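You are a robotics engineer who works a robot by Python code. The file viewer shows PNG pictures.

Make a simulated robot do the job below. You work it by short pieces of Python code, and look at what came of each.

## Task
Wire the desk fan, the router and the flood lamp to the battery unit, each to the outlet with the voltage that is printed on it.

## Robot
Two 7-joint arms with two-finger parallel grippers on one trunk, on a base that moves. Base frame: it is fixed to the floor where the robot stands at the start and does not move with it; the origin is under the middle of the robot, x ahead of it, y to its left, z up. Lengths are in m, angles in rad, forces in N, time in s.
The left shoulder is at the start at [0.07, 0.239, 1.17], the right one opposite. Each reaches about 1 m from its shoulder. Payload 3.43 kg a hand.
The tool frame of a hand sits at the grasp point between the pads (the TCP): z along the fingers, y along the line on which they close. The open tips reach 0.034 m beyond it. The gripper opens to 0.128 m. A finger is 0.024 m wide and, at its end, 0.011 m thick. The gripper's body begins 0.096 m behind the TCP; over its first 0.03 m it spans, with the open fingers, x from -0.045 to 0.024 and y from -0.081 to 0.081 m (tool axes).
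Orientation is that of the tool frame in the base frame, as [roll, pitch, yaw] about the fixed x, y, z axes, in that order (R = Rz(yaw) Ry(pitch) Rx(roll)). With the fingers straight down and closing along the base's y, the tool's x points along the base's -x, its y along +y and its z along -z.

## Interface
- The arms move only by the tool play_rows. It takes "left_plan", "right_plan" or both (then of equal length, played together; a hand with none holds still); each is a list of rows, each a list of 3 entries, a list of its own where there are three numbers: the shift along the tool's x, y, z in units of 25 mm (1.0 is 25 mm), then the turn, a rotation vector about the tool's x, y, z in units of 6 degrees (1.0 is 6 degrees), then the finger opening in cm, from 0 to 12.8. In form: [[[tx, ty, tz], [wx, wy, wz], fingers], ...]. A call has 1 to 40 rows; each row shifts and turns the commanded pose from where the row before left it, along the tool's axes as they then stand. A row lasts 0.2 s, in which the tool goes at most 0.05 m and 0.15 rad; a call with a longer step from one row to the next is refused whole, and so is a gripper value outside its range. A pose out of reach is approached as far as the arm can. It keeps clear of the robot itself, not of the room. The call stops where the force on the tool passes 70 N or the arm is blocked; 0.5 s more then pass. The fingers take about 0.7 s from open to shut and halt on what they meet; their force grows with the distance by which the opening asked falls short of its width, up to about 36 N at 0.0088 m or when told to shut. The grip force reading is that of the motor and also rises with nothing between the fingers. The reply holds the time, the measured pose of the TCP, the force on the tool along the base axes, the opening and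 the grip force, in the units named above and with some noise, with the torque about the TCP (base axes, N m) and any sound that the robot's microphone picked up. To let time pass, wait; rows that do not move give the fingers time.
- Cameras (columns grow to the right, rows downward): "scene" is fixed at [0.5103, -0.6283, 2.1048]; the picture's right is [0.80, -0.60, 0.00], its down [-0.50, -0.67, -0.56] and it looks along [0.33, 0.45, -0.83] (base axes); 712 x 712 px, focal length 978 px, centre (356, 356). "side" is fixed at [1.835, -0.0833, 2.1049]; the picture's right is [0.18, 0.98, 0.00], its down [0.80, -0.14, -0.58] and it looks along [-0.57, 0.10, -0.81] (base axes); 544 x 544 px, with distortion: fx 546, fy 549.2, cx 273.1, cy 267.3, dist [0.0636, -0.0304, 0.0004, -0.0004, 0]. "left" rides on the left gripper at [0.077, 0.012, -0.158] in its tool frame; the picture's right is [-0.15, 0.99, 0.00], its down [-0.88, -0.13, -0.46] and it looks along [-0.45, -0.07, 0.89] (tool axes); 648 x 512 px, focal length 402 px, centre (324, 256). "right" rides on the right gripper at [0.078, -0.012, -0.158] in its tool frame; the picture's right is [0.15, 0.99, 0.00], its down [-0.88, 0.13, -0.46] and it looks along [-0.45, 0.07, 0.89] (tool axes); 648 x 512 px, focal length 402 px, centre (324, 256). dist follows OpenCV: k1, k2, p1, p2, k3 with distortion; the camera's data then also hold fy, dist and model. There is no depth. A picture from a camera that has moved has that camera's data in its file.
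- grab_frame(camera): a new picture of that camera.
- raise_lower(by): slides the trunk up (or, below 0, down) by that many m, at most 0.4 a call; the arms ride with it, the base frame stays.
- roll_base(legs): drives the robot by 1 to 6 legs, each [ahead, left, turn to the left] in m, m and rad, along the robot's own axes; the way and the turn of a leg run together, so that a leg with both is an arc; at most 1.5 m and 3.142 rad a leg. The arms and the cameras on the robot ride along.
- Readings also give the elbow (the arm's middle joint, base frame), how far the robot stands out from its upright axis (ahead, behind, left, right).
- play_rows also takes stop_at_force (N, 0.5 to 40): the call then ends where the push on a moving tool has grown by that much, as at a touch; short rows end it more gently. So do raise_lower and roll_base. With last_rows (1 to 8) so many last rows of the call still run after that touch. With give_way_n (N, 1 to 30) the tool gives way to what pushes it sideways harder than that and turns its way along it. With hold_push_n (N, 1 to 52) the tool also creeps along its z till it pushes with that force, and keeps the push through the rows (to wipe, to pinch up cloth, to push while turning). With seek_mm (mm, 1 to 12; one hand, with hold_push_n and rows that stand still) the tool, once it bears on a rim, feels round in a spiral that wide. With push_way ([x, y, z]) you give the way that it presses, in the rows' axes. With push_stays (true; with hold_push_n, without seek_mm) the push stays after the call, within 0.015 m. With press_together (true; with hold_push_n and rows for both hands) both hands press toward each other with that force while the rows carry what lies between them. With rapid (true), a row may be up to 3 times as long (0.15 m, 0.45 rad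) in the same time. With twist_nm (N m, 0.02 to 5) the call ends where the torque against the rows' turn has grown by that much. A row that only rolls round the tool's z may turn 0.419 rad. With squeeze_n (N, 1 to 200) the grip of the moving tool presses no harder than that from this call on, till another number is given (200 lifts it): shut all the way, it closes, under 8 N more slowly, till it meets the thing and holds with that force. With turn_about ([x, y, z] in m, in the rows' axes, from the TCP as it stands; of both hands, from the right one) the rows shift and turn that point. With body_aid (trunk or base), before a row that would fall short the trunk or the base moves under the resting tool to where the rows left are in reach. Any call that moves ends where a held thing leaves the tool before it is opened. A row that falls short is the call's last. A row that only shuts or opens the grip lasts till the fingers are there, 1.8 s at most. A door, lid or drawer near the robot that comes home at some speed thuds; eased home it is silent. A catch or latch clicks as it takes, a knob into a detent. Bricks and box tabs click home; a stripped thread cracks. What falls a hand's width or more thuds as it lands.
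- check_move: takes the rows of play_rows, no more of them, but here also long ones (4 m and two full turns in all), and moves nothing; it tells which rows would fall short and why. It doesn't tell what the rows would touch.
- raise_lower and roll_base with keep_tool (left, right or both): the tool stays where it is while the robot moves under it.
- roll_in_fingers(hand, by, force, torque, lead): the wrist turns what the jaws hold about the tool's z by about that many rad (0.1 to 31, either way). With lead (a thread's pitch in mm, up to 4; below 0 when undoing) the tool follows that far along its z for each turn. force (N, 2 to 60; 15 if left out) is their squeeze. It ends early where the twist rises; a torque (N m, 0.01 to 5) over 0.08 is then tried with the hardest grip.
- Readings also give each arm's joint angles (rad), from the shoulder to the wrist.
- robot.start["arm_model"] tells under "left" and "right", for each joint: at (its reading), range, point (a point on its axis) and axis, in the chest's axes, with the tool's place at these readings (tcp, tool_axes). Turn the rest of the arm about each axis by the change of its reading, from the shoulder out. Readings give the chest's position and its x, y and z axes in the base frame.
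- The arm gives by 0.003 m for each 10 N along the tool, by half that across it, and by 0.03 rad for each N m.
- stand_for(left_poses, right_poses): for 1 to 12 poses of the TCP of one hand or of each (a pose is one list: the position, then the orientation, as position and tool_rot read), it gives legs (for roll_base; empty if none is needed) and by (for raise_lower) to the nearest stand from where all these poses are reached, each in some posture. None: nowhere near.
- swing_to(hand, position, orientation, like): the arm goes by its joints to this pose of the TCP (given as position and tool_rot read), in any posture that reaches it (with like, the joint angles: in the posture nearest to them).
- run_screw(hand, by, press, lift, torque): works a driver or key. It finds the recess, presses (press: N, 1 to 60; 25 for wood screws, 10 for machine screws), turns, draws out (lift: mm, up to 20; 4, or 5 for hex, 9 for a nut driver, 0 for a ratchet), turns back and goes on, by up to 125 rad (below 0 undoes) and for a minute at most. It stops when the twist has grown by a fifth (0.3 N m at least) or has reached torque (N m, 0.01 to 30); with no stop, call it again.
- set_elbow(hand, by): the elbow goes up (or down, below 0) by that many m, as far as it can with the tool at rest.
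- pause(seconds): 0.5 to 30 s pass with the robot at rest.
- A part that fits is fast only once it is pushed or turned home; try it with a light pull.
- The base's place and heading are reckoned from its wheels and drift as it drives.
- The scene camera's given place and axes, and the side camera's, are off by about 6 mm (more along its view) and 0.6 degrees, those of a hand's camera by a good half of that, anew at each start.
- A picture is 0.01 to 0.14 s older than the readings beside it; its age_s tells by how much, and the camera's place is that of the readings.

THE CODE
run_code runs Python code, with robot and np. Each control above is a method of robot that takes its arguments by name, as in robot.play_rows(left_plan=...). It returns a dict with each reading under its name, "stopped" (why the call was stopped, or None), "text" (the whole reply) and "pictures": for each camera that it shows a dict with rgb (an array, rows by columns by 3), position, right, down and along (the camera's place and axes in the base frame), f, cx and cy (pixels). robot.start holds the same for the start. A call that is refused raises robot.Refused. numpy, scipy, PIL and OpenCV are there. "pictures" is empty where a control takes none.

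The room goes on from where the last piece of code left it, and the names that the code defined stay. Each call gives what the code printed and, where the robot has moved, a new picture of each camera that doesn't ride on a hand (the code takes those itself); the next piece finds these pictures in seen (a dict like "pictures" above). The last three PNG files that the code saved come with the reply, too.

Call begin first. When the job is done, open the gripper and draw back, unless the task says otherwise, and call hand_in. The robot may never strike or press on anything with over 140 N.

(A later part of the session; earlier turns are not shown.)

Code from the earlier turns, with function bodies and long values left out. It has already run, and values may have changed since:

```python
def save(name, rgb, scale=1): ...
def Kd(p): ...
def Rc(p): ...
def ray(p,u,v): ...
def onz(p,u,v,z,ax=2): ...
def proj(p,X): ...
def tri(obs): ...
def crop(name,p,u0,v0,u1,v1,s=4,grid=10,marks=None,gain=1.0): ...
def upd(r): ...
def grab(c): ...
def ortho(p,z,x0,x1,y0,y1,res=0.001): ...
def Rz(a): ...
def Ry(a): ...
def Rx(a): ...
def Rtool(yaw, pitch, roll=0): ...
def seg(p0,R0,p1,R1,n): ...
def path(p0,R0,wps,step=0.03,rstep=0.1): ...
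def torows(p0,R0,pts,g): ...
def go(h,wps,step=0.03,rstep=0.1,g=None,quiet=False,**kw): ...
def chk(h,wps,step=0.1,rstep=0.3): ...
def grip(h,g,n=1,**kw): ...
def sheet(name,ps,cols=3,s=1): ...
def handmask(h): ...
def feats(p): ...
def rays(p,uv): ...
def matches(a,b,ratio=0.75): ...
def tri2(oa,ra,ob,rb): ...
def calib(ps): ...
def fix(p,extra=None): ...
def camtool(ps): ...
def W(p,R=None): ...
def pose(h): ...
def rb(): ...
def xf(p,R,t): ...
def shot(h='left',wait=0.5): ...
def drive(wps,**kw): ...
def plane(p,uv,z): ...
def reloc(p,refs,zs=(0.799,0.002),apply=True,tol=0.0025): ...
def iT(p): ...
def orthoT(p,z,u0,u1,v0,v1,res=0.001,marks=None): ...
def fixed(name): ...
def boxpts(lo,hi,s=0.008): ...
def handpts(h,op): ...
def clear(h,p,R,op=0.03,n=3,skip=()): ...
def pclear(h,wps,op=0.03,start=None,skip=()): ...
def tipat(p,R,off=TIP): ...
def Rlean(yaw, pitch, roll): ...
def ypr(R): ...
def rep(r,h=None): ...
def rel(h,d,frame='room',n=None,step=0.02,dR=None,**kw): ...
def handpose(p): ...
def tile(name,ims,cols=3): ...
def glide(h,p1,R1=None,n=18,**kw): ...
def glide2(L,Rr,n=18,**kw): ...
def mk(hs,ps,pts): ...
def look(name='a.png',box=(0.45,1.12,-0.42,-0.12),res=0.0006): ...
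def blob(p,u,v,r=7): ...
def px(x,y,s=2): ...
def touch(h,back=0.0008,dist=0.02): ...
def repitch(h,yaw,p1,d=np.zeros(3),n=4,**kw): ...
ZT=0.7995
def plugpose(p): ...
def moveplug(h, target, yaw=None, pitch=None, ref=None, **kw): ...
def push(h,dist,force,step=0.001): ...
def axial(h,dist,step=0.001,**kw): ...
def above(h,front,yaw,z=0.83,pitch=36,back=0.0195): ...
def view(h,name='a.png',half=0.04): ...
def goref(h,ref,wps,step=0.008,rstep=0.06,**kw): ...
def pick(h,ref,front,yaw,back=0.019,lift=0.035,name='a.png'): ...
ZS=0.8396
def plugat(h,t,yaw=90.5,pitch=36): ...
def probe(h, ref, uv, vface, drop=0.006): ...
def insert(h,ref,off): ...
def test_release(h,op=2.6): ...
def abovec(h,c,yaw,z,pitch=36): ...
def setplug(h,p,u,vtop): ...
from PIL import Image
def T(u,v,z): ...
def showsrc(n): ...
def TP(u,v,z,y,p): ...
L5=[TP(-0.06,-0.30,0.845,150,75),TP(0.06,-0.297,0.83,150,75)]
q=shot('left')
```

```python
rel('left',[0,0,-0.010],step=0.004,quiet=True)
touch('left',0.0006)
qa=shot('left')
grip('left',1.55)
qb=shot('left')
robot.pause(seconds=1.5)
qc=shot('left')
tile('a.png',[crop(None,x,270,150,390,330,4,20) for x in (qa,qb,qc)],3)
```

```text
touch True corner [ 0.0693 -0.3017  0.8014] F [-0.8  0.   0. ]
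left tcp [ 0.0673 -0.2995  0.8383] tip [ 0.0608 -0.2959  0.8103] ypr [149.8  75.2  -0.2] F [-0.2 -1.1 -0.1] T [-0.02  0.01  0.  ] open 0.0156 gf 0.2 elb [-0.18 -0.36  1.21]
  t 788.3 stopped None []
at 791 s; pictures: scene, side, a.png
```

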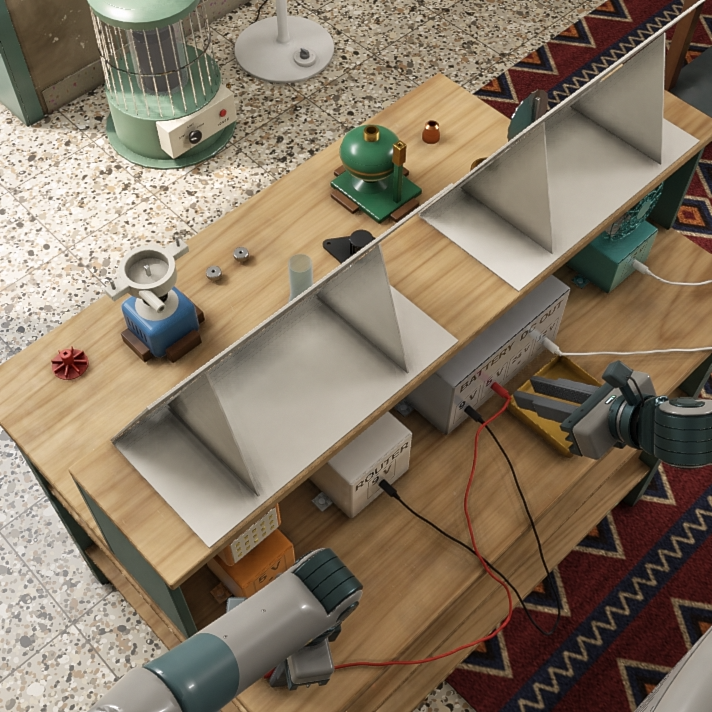

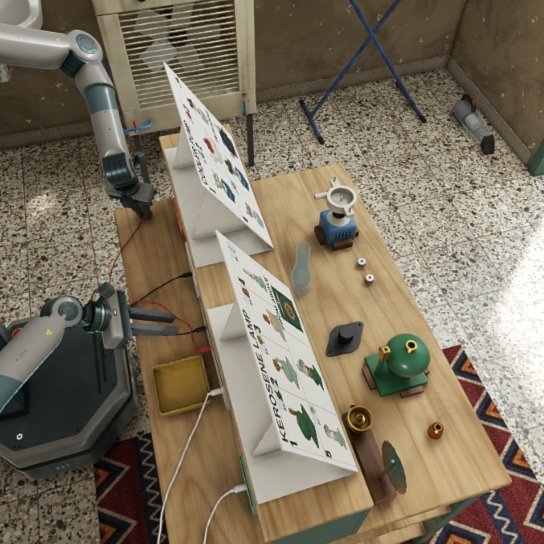

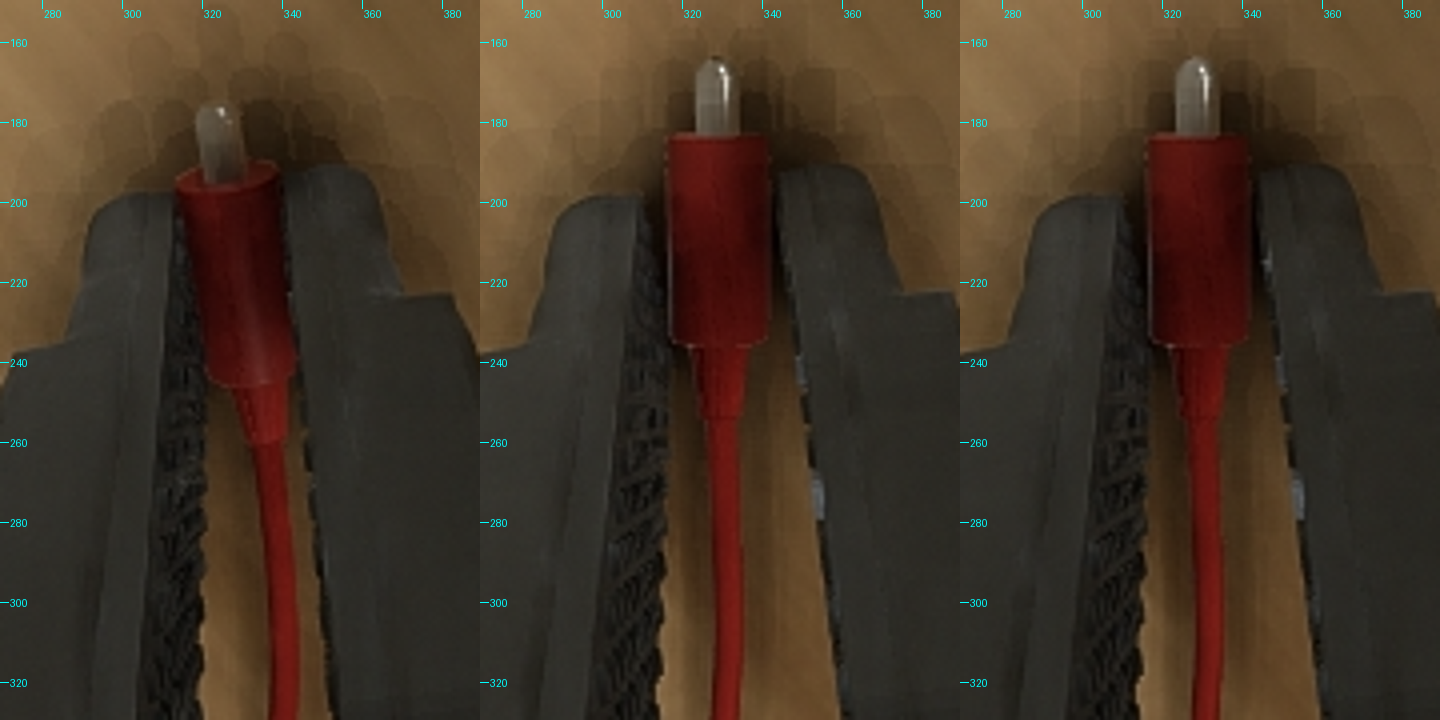

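```python
grip('left',2.2)
robot.pause(seconds=1.0)
qa=shot('left')
rel('left',[0,-0.003,0.035],step=0.006)
qb=view('left')
L6=[TP(0.02,-0.33,0.90,145,75),TP(-0.17,-0.37,0.98,120,75)]
pclear('left',L6,0.022); chk('left',L6)
go('left',L6,step=0.02)
tile('b.png',[crop(None,x,270,150,390,330,4,20) for x in (qa,qb)],2)
```

```text
left tcp [ 0.066  -0.3017  0.8374] tip [ 0.0597 -0.2979  0.8094] ypr [149.7  75.3   0.2] F [-0.3  0.2 -0.8] T [0.02 0.02 0.03] open 0.0218 gf 0.1 elb [-0.19 -0.36  1.21]
  t 791.4 stopped None []
left tcp [ 0.0672 -0.3043  0.8726] tip [ 0.0609 -0.3006  0.8445] ypr [149.8  75.3   0.1] F [ 0.9 -0.9  0.2] T [ 0.04 -0.    0.03] open 0.0218 gf 0.0 elb [-0.19 -0.36  1.23]
  t 794.6 stopped None []
corner [ 0.0698 -0.3078  0.8364] [149.7  75.1   0.1]
0 [ 0.0261 -0.3343  0.928 ] min (0.04, 'body', 'flood') end [(0.069, 'body', 'shelf'), (0.076, 'body', 'flood')]
1 [-0.1662 -0.3765  1.008 ] min (0.075, 'body', 'shelf') end [(0.177, 'body', 'shelf'), (0.184, 'body', 'side1')]
4 rows: every row is in reach
left tcp [-0.1658 -0.3779  1.0095] tip [-0.1697 -0.3714  0.9815] ypr [120.1  74.9  -0.4] F [ 0.8  0.3 -0.4] T [-0.02  0.    0.01] open 0.0218 gf 0.1 elb [-0.42 -0.54  1.37]
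  t 799.2 stopped None []
at 799 s; pictures: scene, side, a.png, b.png
```

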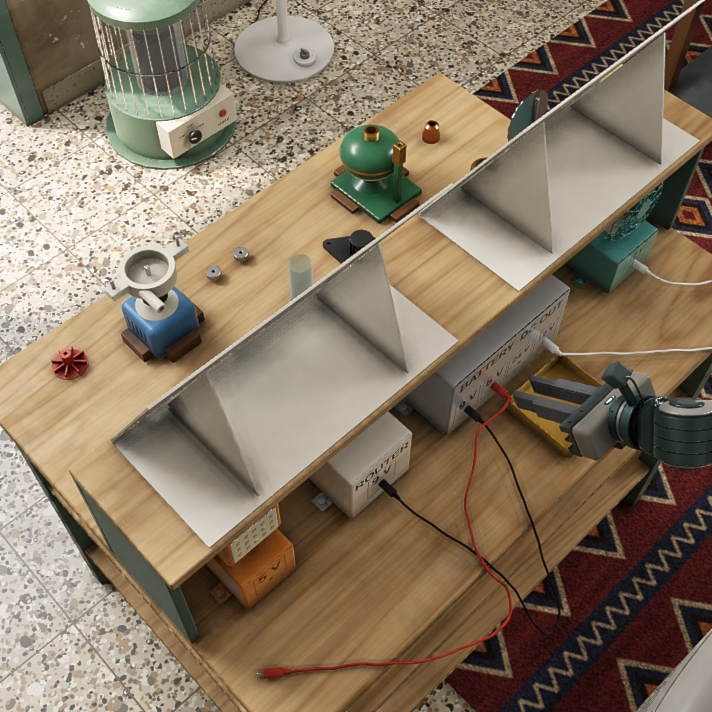

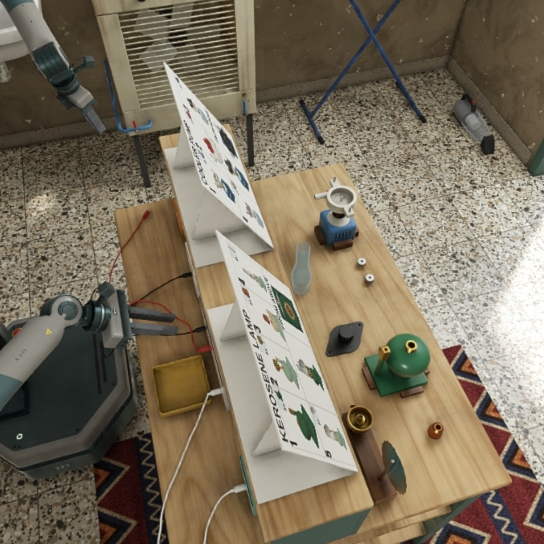

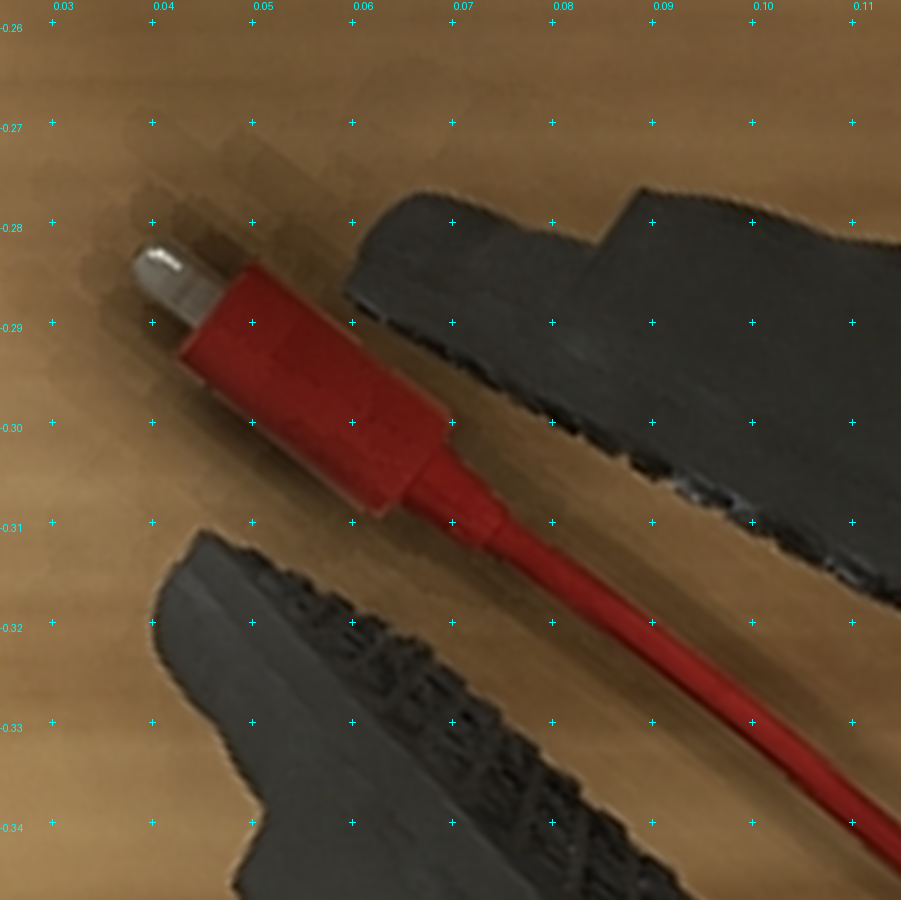

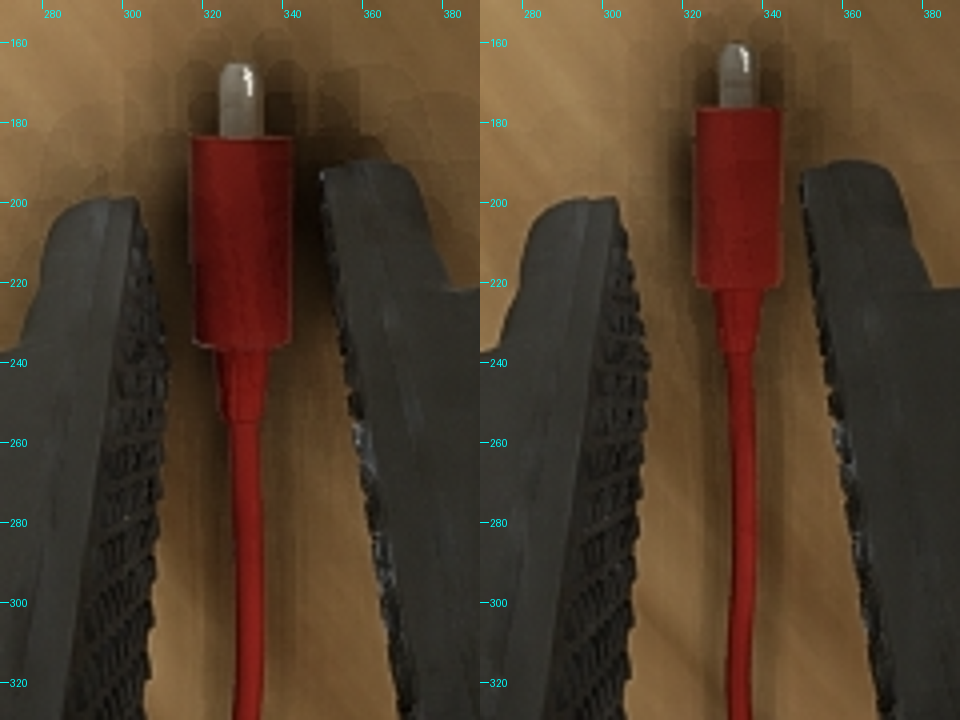

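```python
fr=np.array([0.0465,-0.289])
wps=[above('right',np.array([0.35,-0.30]),100,0.92),above('right',fr+[0.03,-0.01],138,0.89),above('right',fr,141,0.83)]
pclear('right',wps,0.026); chk('right',wps)
go('right',wps[:2],g=2.6,step=0.025)
go('right',wps[2:],step=0.012)
p=view('right')
print(robot.pause(seconds=0.5)['right_joint angles'])
```

```text
0 [ 0.3569 -0.3393  0.9497] min (0.073, 'finger', 'battery') end [(0.102, 'finger', 'router'), (0.132, 'finger', 'shelf')]
1 [ 0.1062 -0.3257  0.9197] min (0.082, 'finger', 'flood') end [(0.082, 'finger', 'flood'), (0.108, 'body', 'flood')]
2 [ 0.0775 -0.3141  0.8597] min (0.072, 'finger', 'flood') end [(0.072, 'finger', 'flood'), (0.084, 'finger', 'side1')]
6 rows: every row is in reach
right tcp [ 0.1051 -0.3238  0.9212] tip [ 0.0877 -0.3081  0.9041] ypr [138.   36.2   0.2] F [ 1.3  0.2 -0.6] T [0.02 0.04 0.01] open 0.0257 gf 0.0 elb [ 0.56 -0.58  1.03]
  t 804.0 stopped None []
right tcp [ 0.0781 -0.3141  0.8584] tip [ 0.0598 -0.2992  0.8414] ypr [140.8  35.8  -0.1] F [ 0.3 -0.6  0.5] T [-0.01 -0.01 -0.03] open 0.0257 gf 0.1 elb [ 0.54 -0.56  1.03]
  t 805.7 stopped None []
corner [ 0.0628 -0.3026  0.8287] [141.2  35.6  -0.1]
[0.354, 0.283, -1.271, 1.728, -0.024, -0.695, -2.58]
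at 807 s; pictures: scene, side, a.png
```

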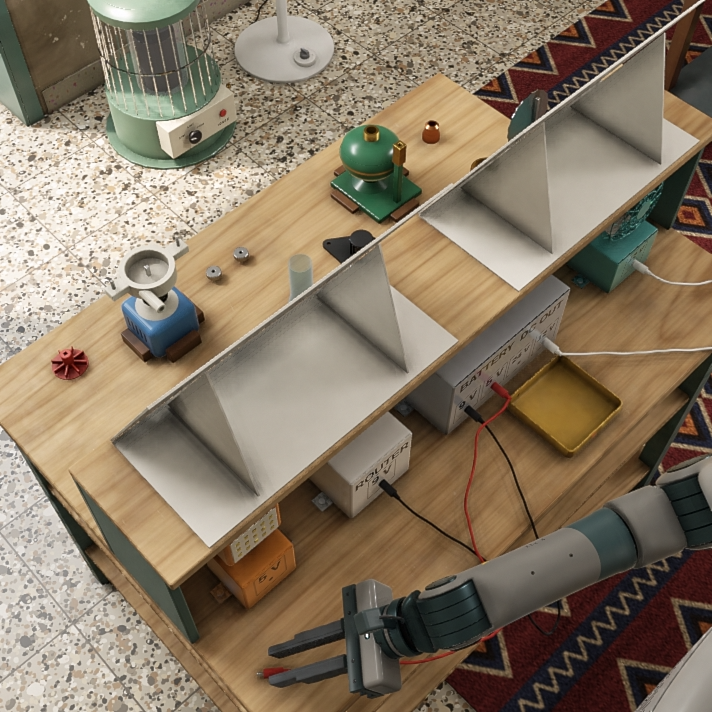

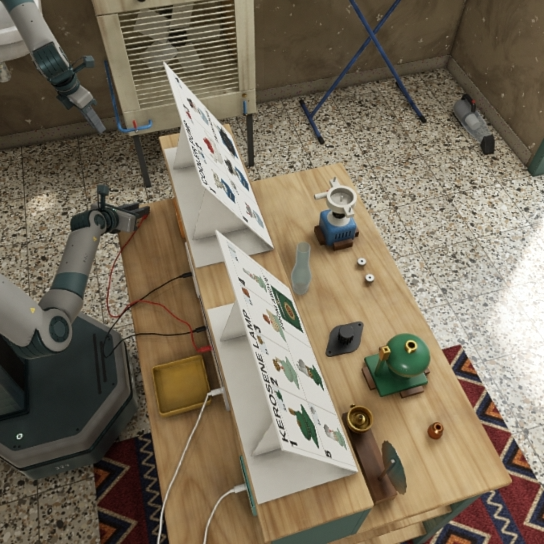

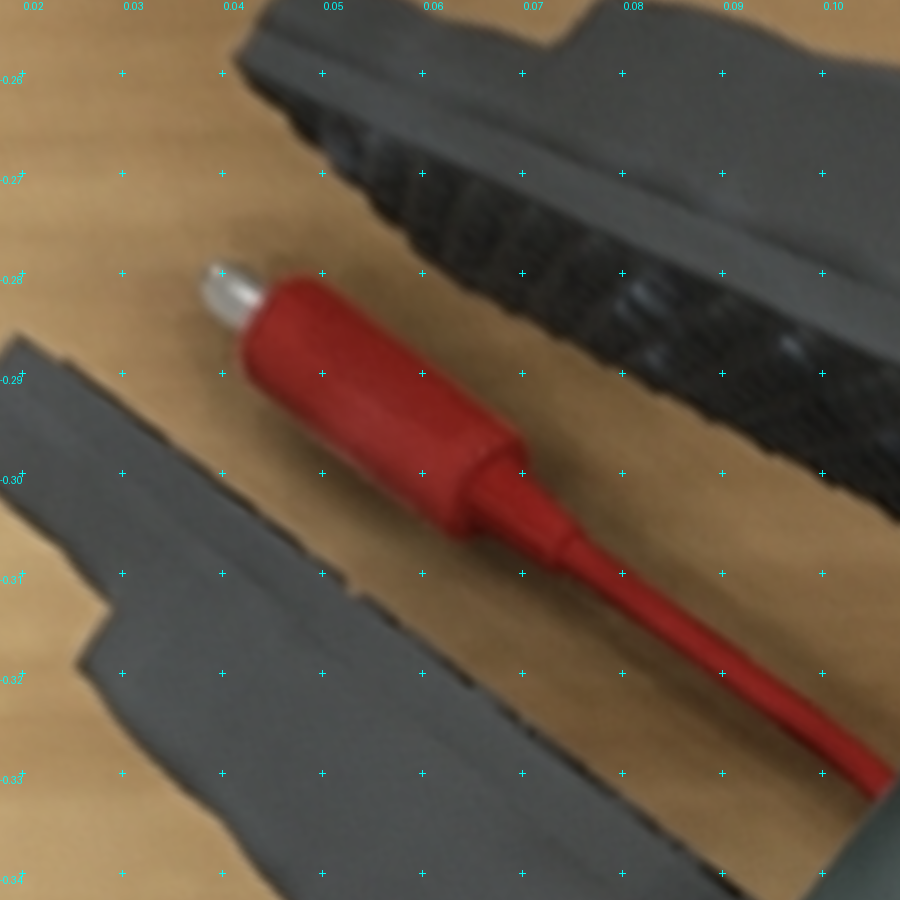

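```python
pg,pl=pick('right',p,np.array([0.0465,-0.2856]),141.5)
```

```text
right tcp [ 0.0764 -0.3089  0.8393] tip [ 0.0581 -0.2943  0.8222] ypr [141.5  36.1   0.2] F [-0.1  1.   0.2] T [-0.   -0.01  0.01] open 0.0257 gf 0.0 elb [ 0.53 -0.56  1.03]
  t 807.8 stopped None []
touch True corner [ 0.0605 -0.2978  0.7994] F [ 0.5 -0.5  1.7]
right tcp [ 0.077  -0.3097  0.8306] tip [ 0.0587 -0.2952  0.8134] ypr [141.6  36.4   0.2] F [ 0.1  0.2 -0.3] T [ 0.01 -0.01  0.  ] open 0.0116 gf 35.6 elb [ 0.53 -0.56  1.03]
  t 810.8 stopped None []
right tcp [ 0.0779 -0.3129  0.8648] tip [ 0.0597 -0.2983  0.8476] ypr [141.6  36.4   0.2] F [ 0.4 -0.4  0.3] T [ 0.01 -0.02  0.02] open 0.0116 gf 35.8 elb [ 0.54 -0.55  1.03]
  t 812.7 stopped None []
at 813 s; pictures: scene, side, a.png
```

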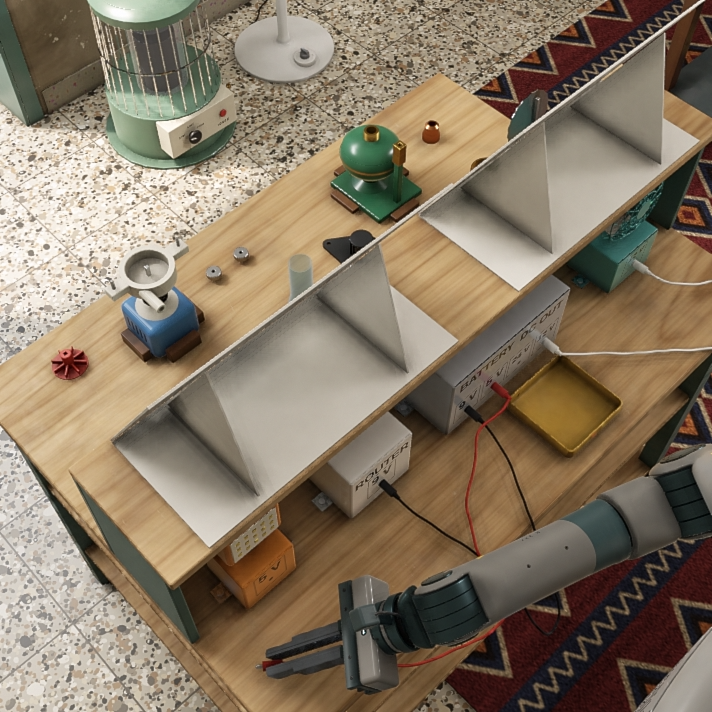

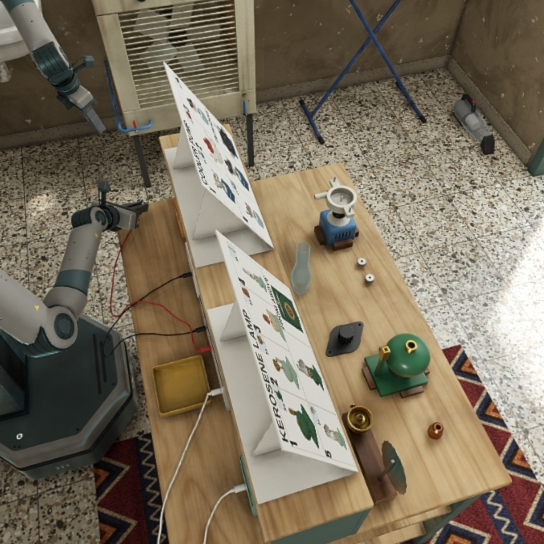

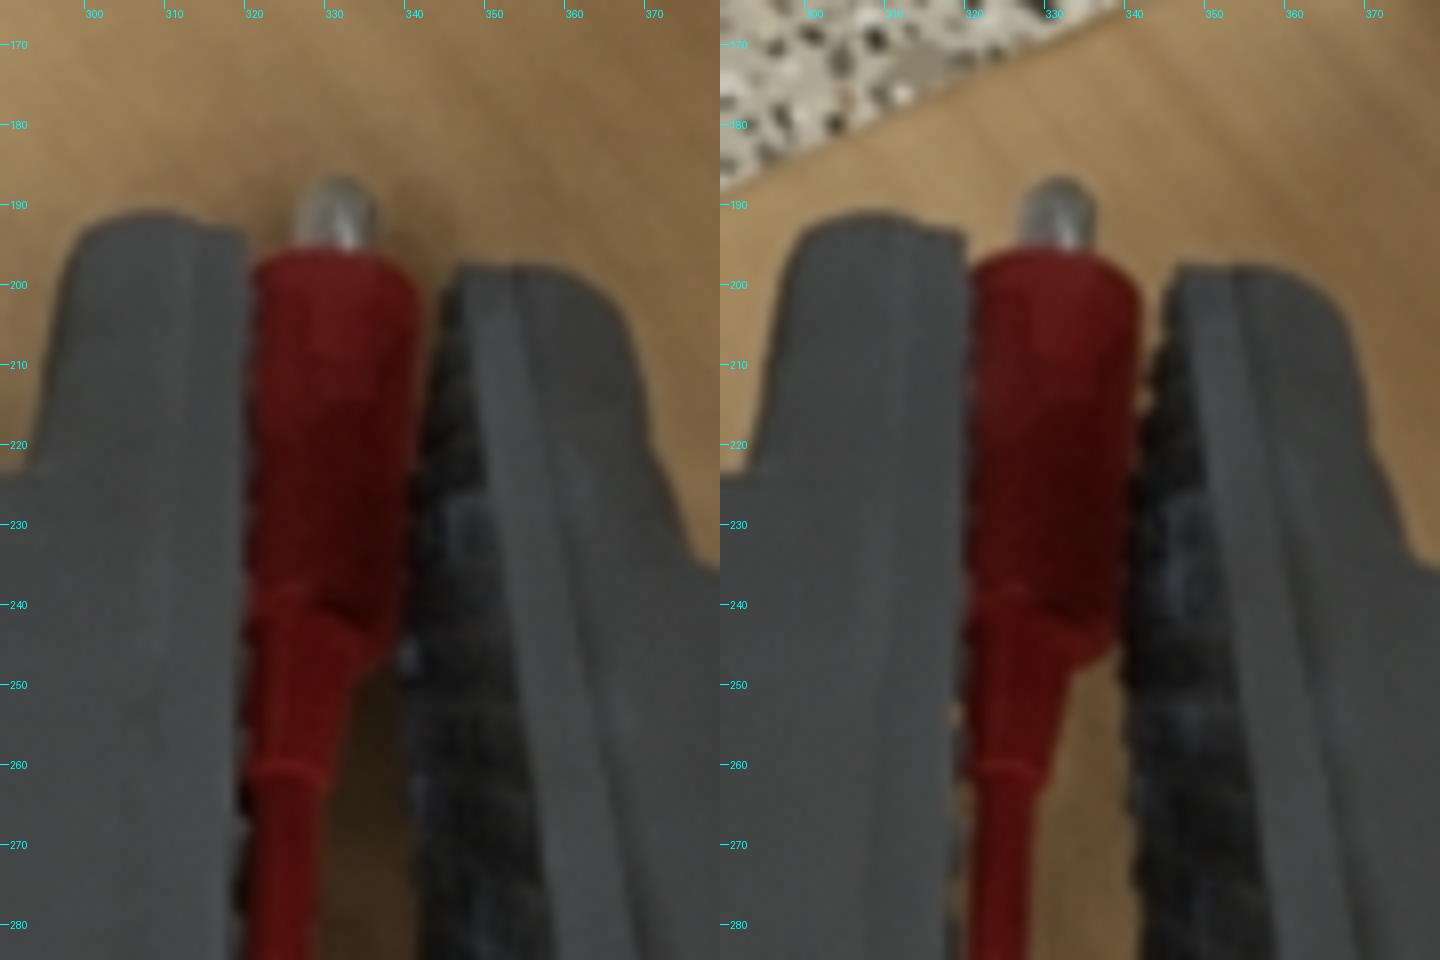

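```python
setplug('right',pg,332.0,186.6)
wps=[plugat('right',[0.11,-0.26,0.85],110),plugat('right',[0.132,-0.238,ZS+0.006]),plugat('right',[0.132,-0.222,ZS+0.002])]
pclear('right',wps,0.012); r=chk('right',wps+[plugat('right',[0.132,-0.19,ZS-0.006])])
if 'every row' in r['text']:
    go('right',wps[:2],step=0.012,rstep=0.07)
    q=shot('right')
    goref('right',q,wps[2:])
    pic=shot('right'); Image.fromarray(pic['rgb']).resize((1296,1024),Image.LANCZOS).save('b.png')
    print(plugpose(pic), proj(pic,np.array([0.132,-0.205,ZS])))
```

```text
tip in tool [ 0.0092 -0.0004  0.0536] [0.5937 0.0021 0.8046] ahead of corner 0.028376631371796517
0 [ 0.1271 -0.3057  0.8741] min (0.064, 'finger', 'flood') end [(0.064, 'finger', 'flood'), (0.108, 'finger', 'side1')]
1 [ 0.1328 -0.2868  0.8697] min (0.049, 'finger', 'flood') end [(0.049, 'finger', 'flood'), (0.105, 'finger', 'side1')]
2 [ 0.1328 -0.2708  0.8657] min (0.033, 'finger', 'flood') end [(0.033, 'finger', 'flood'), (0.098, 'finger', 'side1')]
6 rows: every row is in reach
right tcp [ 0.1305 -0.2845  0.8692] tip [ 0.1304 -0.2611  0.8521] ypr [89.9 36.1 -0.2] F [0.8 0.9 0.4] T [ 0.    0.05 -0.01] open 0.0117 gf 36.2 elb [ 0.4  -0.68  0.99]
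  t 816.3 stopped None []
right tcp [ 0.1337 -0.268   0.8658] tip [ 0.1335 -0.2445  0.8489] ypr [90.6 35.6 -0.2] F [-0.3 -0.1 -0.3] T [ 0.04  0.02 -0.02] open 0.0117 gf 36.2 elb [ 0.41 -0.67  0.99]
  t 817.7 stopped None []
(array([ 0.1328, -0.2224,  0.8423]), array([-0.0071,  0.9998,  0.0134])) [332.7487 165.5131]
at 818 s; pictures: scene, side, b.png
```

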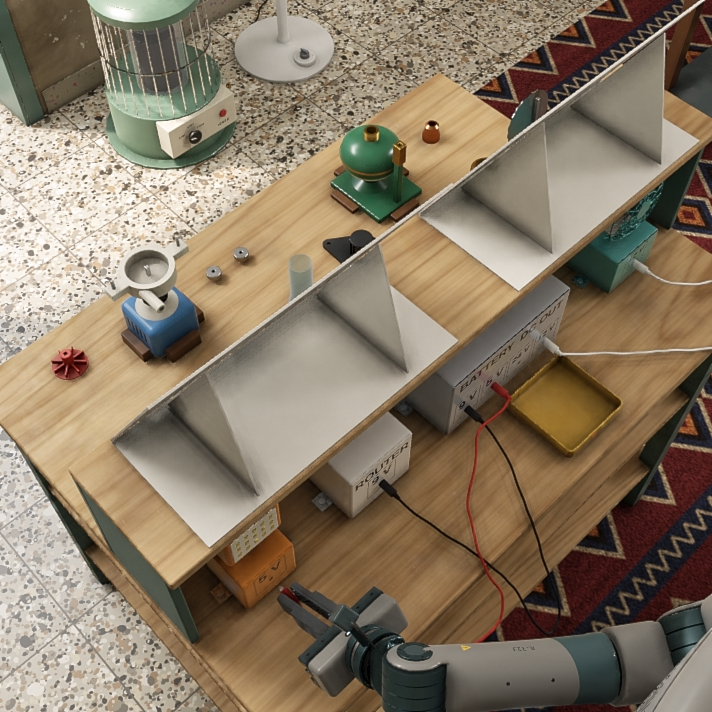

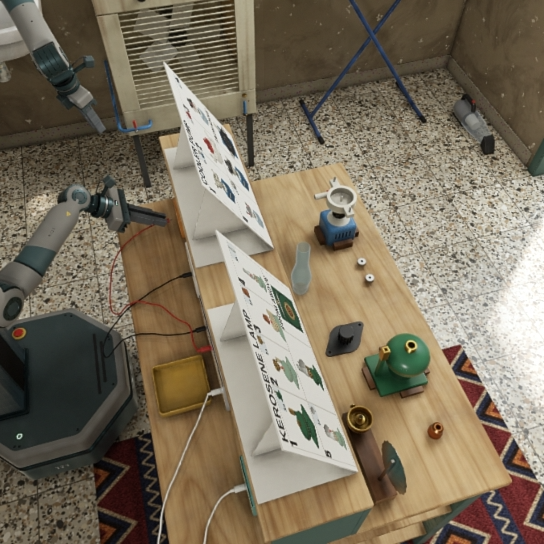

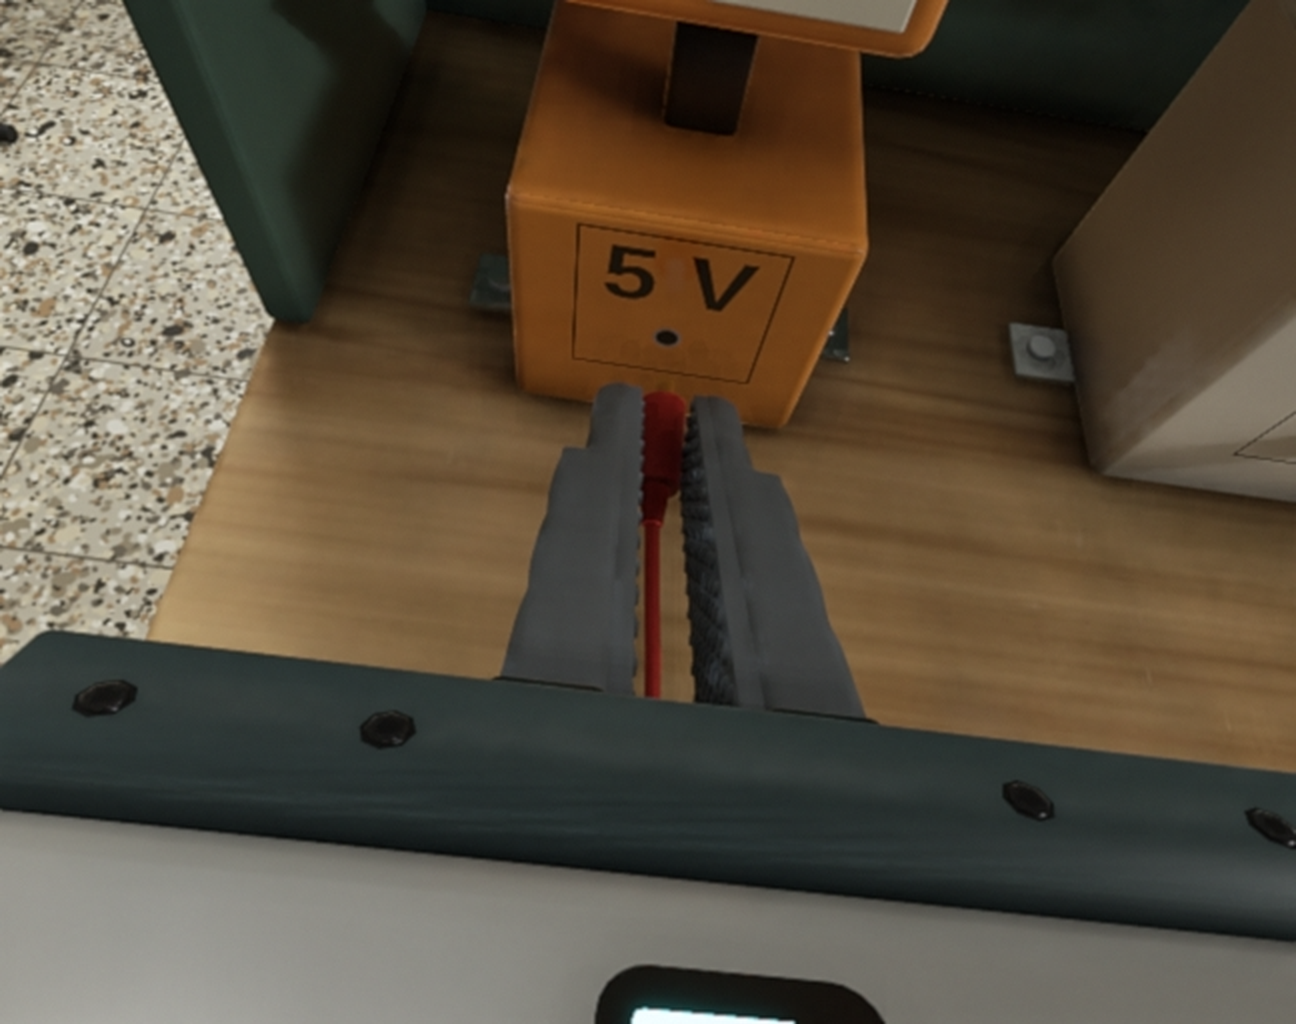

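```python
hp=px(666,337)
g=onz(pic,*blob(pic,*hp),ZS); print(g)
# face heading check from the bottom edge of the lamp's foot
e1=onz(pic,*px(522,388),ZT); e2=onz(pic,*px(782,428),ZT); print(e1,e2,np.degrees(np.arctan2(*(e2-e1)[1::-1])))
pic2,off=probe('right',pic,hp,g[1])
```

```text
[ 0.1323 -0.2071  0.8396]
[ 0.0897 -0.2038  0.7995] [ 0.1765 -0.2038  0.7995] -0.051455082128689975
hole px [332.9061 168.3993] socket guess [ 0.1323 -0.2071  0.8396]
right tcp [ 0.1327 -0.2606  0.8581] tip [ 0.1325 -0.237   0.8412] ypr [90.5 35.6 -0.2] F [-0.7  0.   0.8] T [0.01 0.01 0.  ] open 0.0116 gf 35.9 elb [ 0.41 -0.66  0.99]
  t 819.4 stopped None []
right tcp [ 0.1319 -0.2534  0.8577] tip [ 0.1317 -0.2299  0.8408] ypr [90.5 35.6 -0.2] F [-0.7 -0.8 -0.1] T [-0.04  0.    0.  ] open 0.0116 gf 35.7 elb [ 0.4  -0.66  1.  ]
  t 822.0 stopped stopped in row 11 (right hand): the force on the tool changed by as much as was asked; the commanded pose now lies on the row's line, as far along as the tool got ["stopped in row 11 (right hand): the force on the tool changed by as much as was asked; the commanded pose now lies on the row's line, as far along as the tool got"]
  went [-0.0008  0.0071 -0.0004]
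touched True tip [ 0.1314 -0.2068  0.8346] hole px [333.8167 181.3703] socket [ 0.1317 -0.2068  0.8401] offset [0.0002 0.     0.0054]
at 822 s; pictures: scene, side, a.png
```

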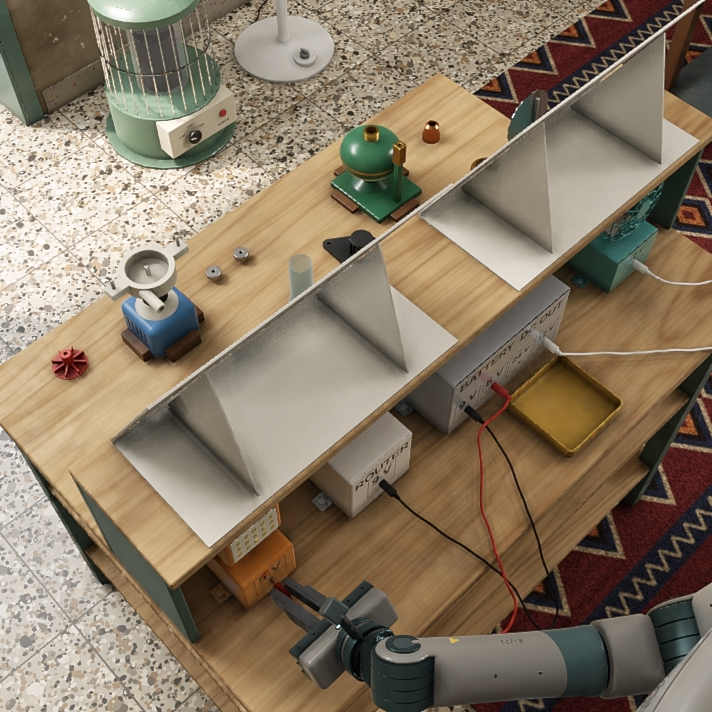

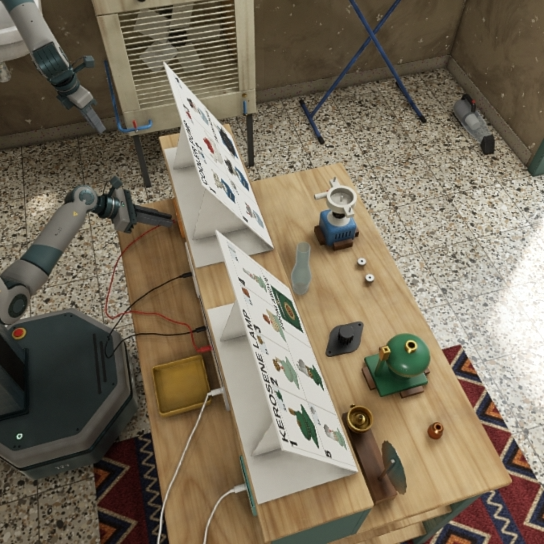

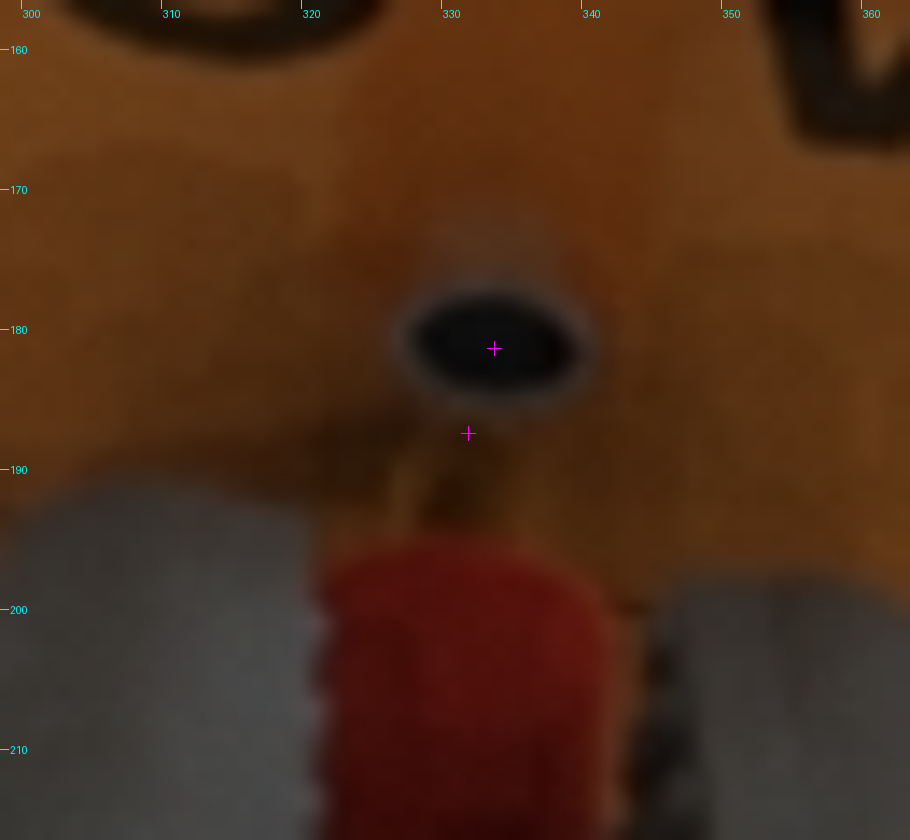

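```python
r=insert('right',pic2,off)
```

```text
right tcp [ 0.1323 -0.2514  0.8633] tip [ 0.132  -0.2278  0.8464] ypr [90.5 35.6 -0.2] F [-0.  -0.6 -0.9] T [-0.03  0.01  0.01] open 0.0116 gf 35.7 elb [ 0.4  -0.65  1.  ]
  t 826.3 stopped stopped in row 9 (right hand): the force on the tool changed by as much as was asked; the commanded pose now lies on the row's line, as far along as the tool got ["stopped in row 9 (right hand): the force on the tool changed by as much as was asked; the commanded pose now lies on the row's line, as far along as the tool got"]
  went [-0.0004  0.004   0.0003]
depth 0.004343427577041509
right tcp [ 0.1325 -0.2433  0.8638] tip [ 0.1322 -0.2198  0.8468] ypr [90.5 36.  -0.1] F [ 0.1 -9.7  0.6] T [-0.2  -0.01 -0.03] open 0.0116 gf 36.4 elb [ 0.4  -0.65  1.  ]
  t 829.5 stopped None ['heard: snap']
  went [0.0001 0.0081 0.0004]
depth 0.009539531350981678 F [  0.8529 -10.8445   1.1   ]
at 830 s; pictures: scene, side, a.png
```

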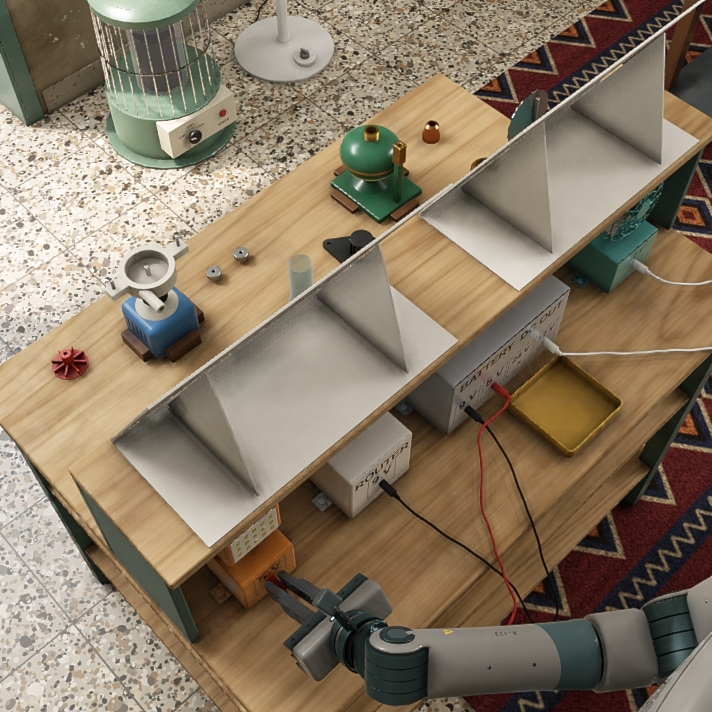

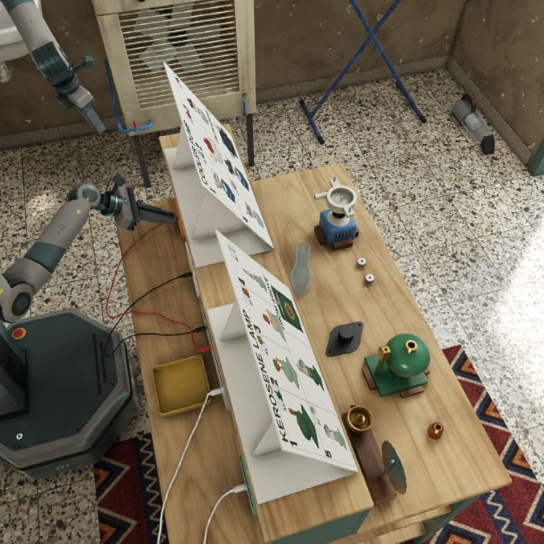

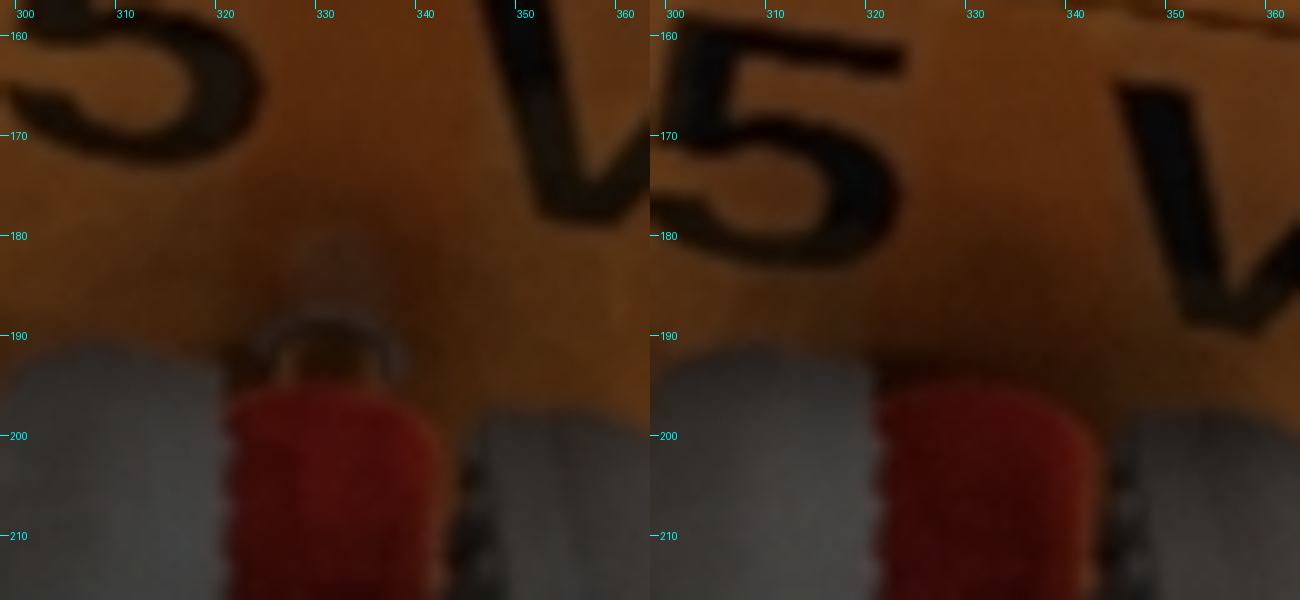

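```python
test_release('right',2.6)
rel('right',[0.0,-0.02,0.03])
grip('right',9.0)
views=[]
tour=[(0.14,TP(0.15,-0.27,0.93,90,45)),(0.342,TP(0.35,-0.27,0.93,90,45)),(0.6,TP(0.585,-0.27,0.93,90,45)),(0.935,TP(0.86,-0.28,0.94,70,45))]
pclear('right',[t[1] for t in tour],0.09); r=chk('right',[t[1] for t in tour])
```

```text
axial -0.0047 tip [ 0.1316 -0.1946  0.8396] F [ 0.7 -0.9  0.1] []
axial -0.0007 tip [ 0.1316 -0.1946  0.8396] F [ 0.4 -1.   0.6] []
axial -0.0007 tip [ 0.1315 -0.1946  0.8397] F [-0.6  2.5 -0.4] []
axial 0.004 tip [ 0.1317 -0.1945  0.8396] F [ 1.4 -5.9  1.1] []
axial -0.002 tip [ 0.1317 -0.1946  0.8397] F [-0.8 -3.5  0. ] []
right tcp [ 0.1319 -0.2432  0.8625] tip [ 0.1316 -0.2197  0.8455] ypr [90.5 35.9 -0.1] F [ 0.3 -0.  -0.8] T [-0.01  0.02 -0.04] open 0.0254 gf 0.1 elb [ 0.4  -0.65  1.  ]
  t 837.2 stopped None []
right tcp [ 0.1328 -0.2759  0.9278] tip [ 0.1325 -0.2524  0.9108] ypr [90.6 35.9 -0.2] F [ 0.8 -0.3  0.3] T [0.02 0.02 0.02] open 0.0254 gf 0.0 elb [ 0.4  -0.67  0.99]
  t 839.7 stopped None []
right tcp [ 0.1333 -0.2748  0.9283] tip [ 0.133  -0.2513  0.9113] ypr [90.5 35.9 -0. ] F [ 0.2  0.4 -0.1] T [ 0.02 -0.    0.01] open 0.0906 gf 0.2 elb [ 0.4  -0.66  1.  ]
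  t 840.4 stopped None []
0 [ 0.15   -0.2905  0.9505] min (0.046, 'finger', 'flood') end [(0.055, 'finger', 'flood'), (0.09, 'finger', 'side1')]
1 [ 0.35   -0.2905  0.9505] min (0.055, 'finger', 'flood') end [(0.06, 'finger', 'router'), (0.088, 'finger', 'battery')]
2 [ 0.585  -0.2905  0.9505] min (0.055, 'finger', 'battery') end [(0.055, 'finger', 'battery'), (0.094, 'finger', 'tray')]
3 [ 0.853  -0.2993  0.9605] min (0.05, 'finger', 'battery') end [(0.063, 'finger', 'fan'), (0.079, 'finger', 'battery')]
9 rows: every row is in reach
at 840 s; pictures: scene, side
```

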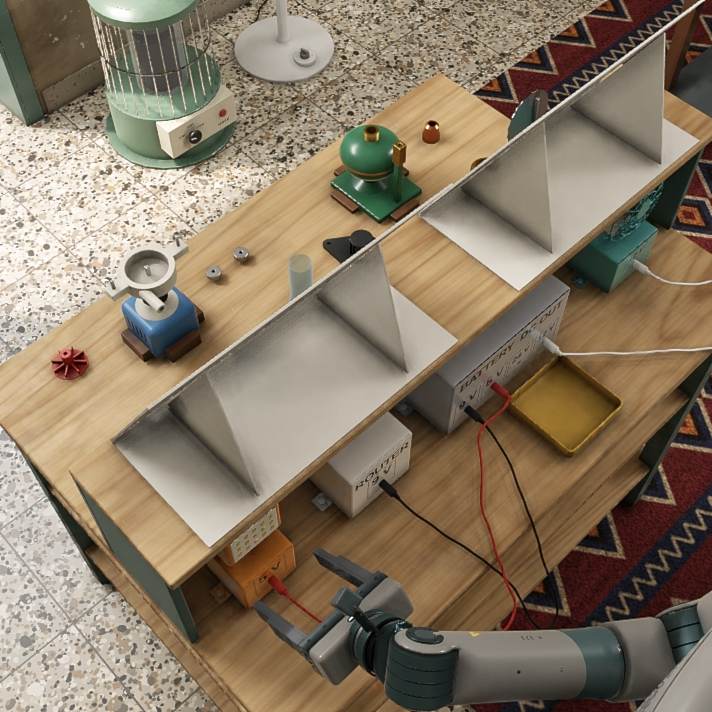

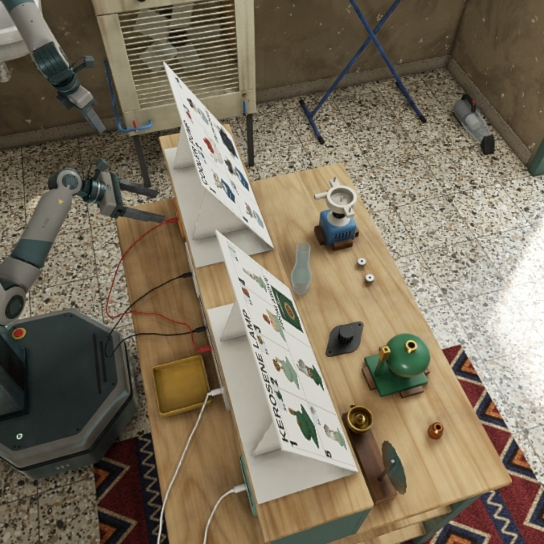

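```python
ims=[]
for u,w in tour:
    go('right',[w],step=0.025,quiet=True)
    q=shot('right'); views.append(q)
    c=proj(q,np.array([u,-0.215,ZS])).astype(int)
    hw=130 if abs(u-0.6)<0.01 else 75
    cx=int(np.clip(c[0]+(10 if hw>100 else 0),hw,648-hw)); 
    hh=int(hw*0.7); cy=int(np.clip(c[1]-8,hh,512-hh))
    ims.append(Image.fromarray(q['rgb']).crop((cx-hw,cy-hh,cx+hw,cy+hh)).resize((800,560),Image.LANCZOS))
tile('a.png',ims,2)
Image.fromarray(views[-1]['rgb']).resize((1296,1024),Image.LANCZOS).save('b.png')
```

```text
at 851 s; pictures: scene, side, a.png, b.png
```

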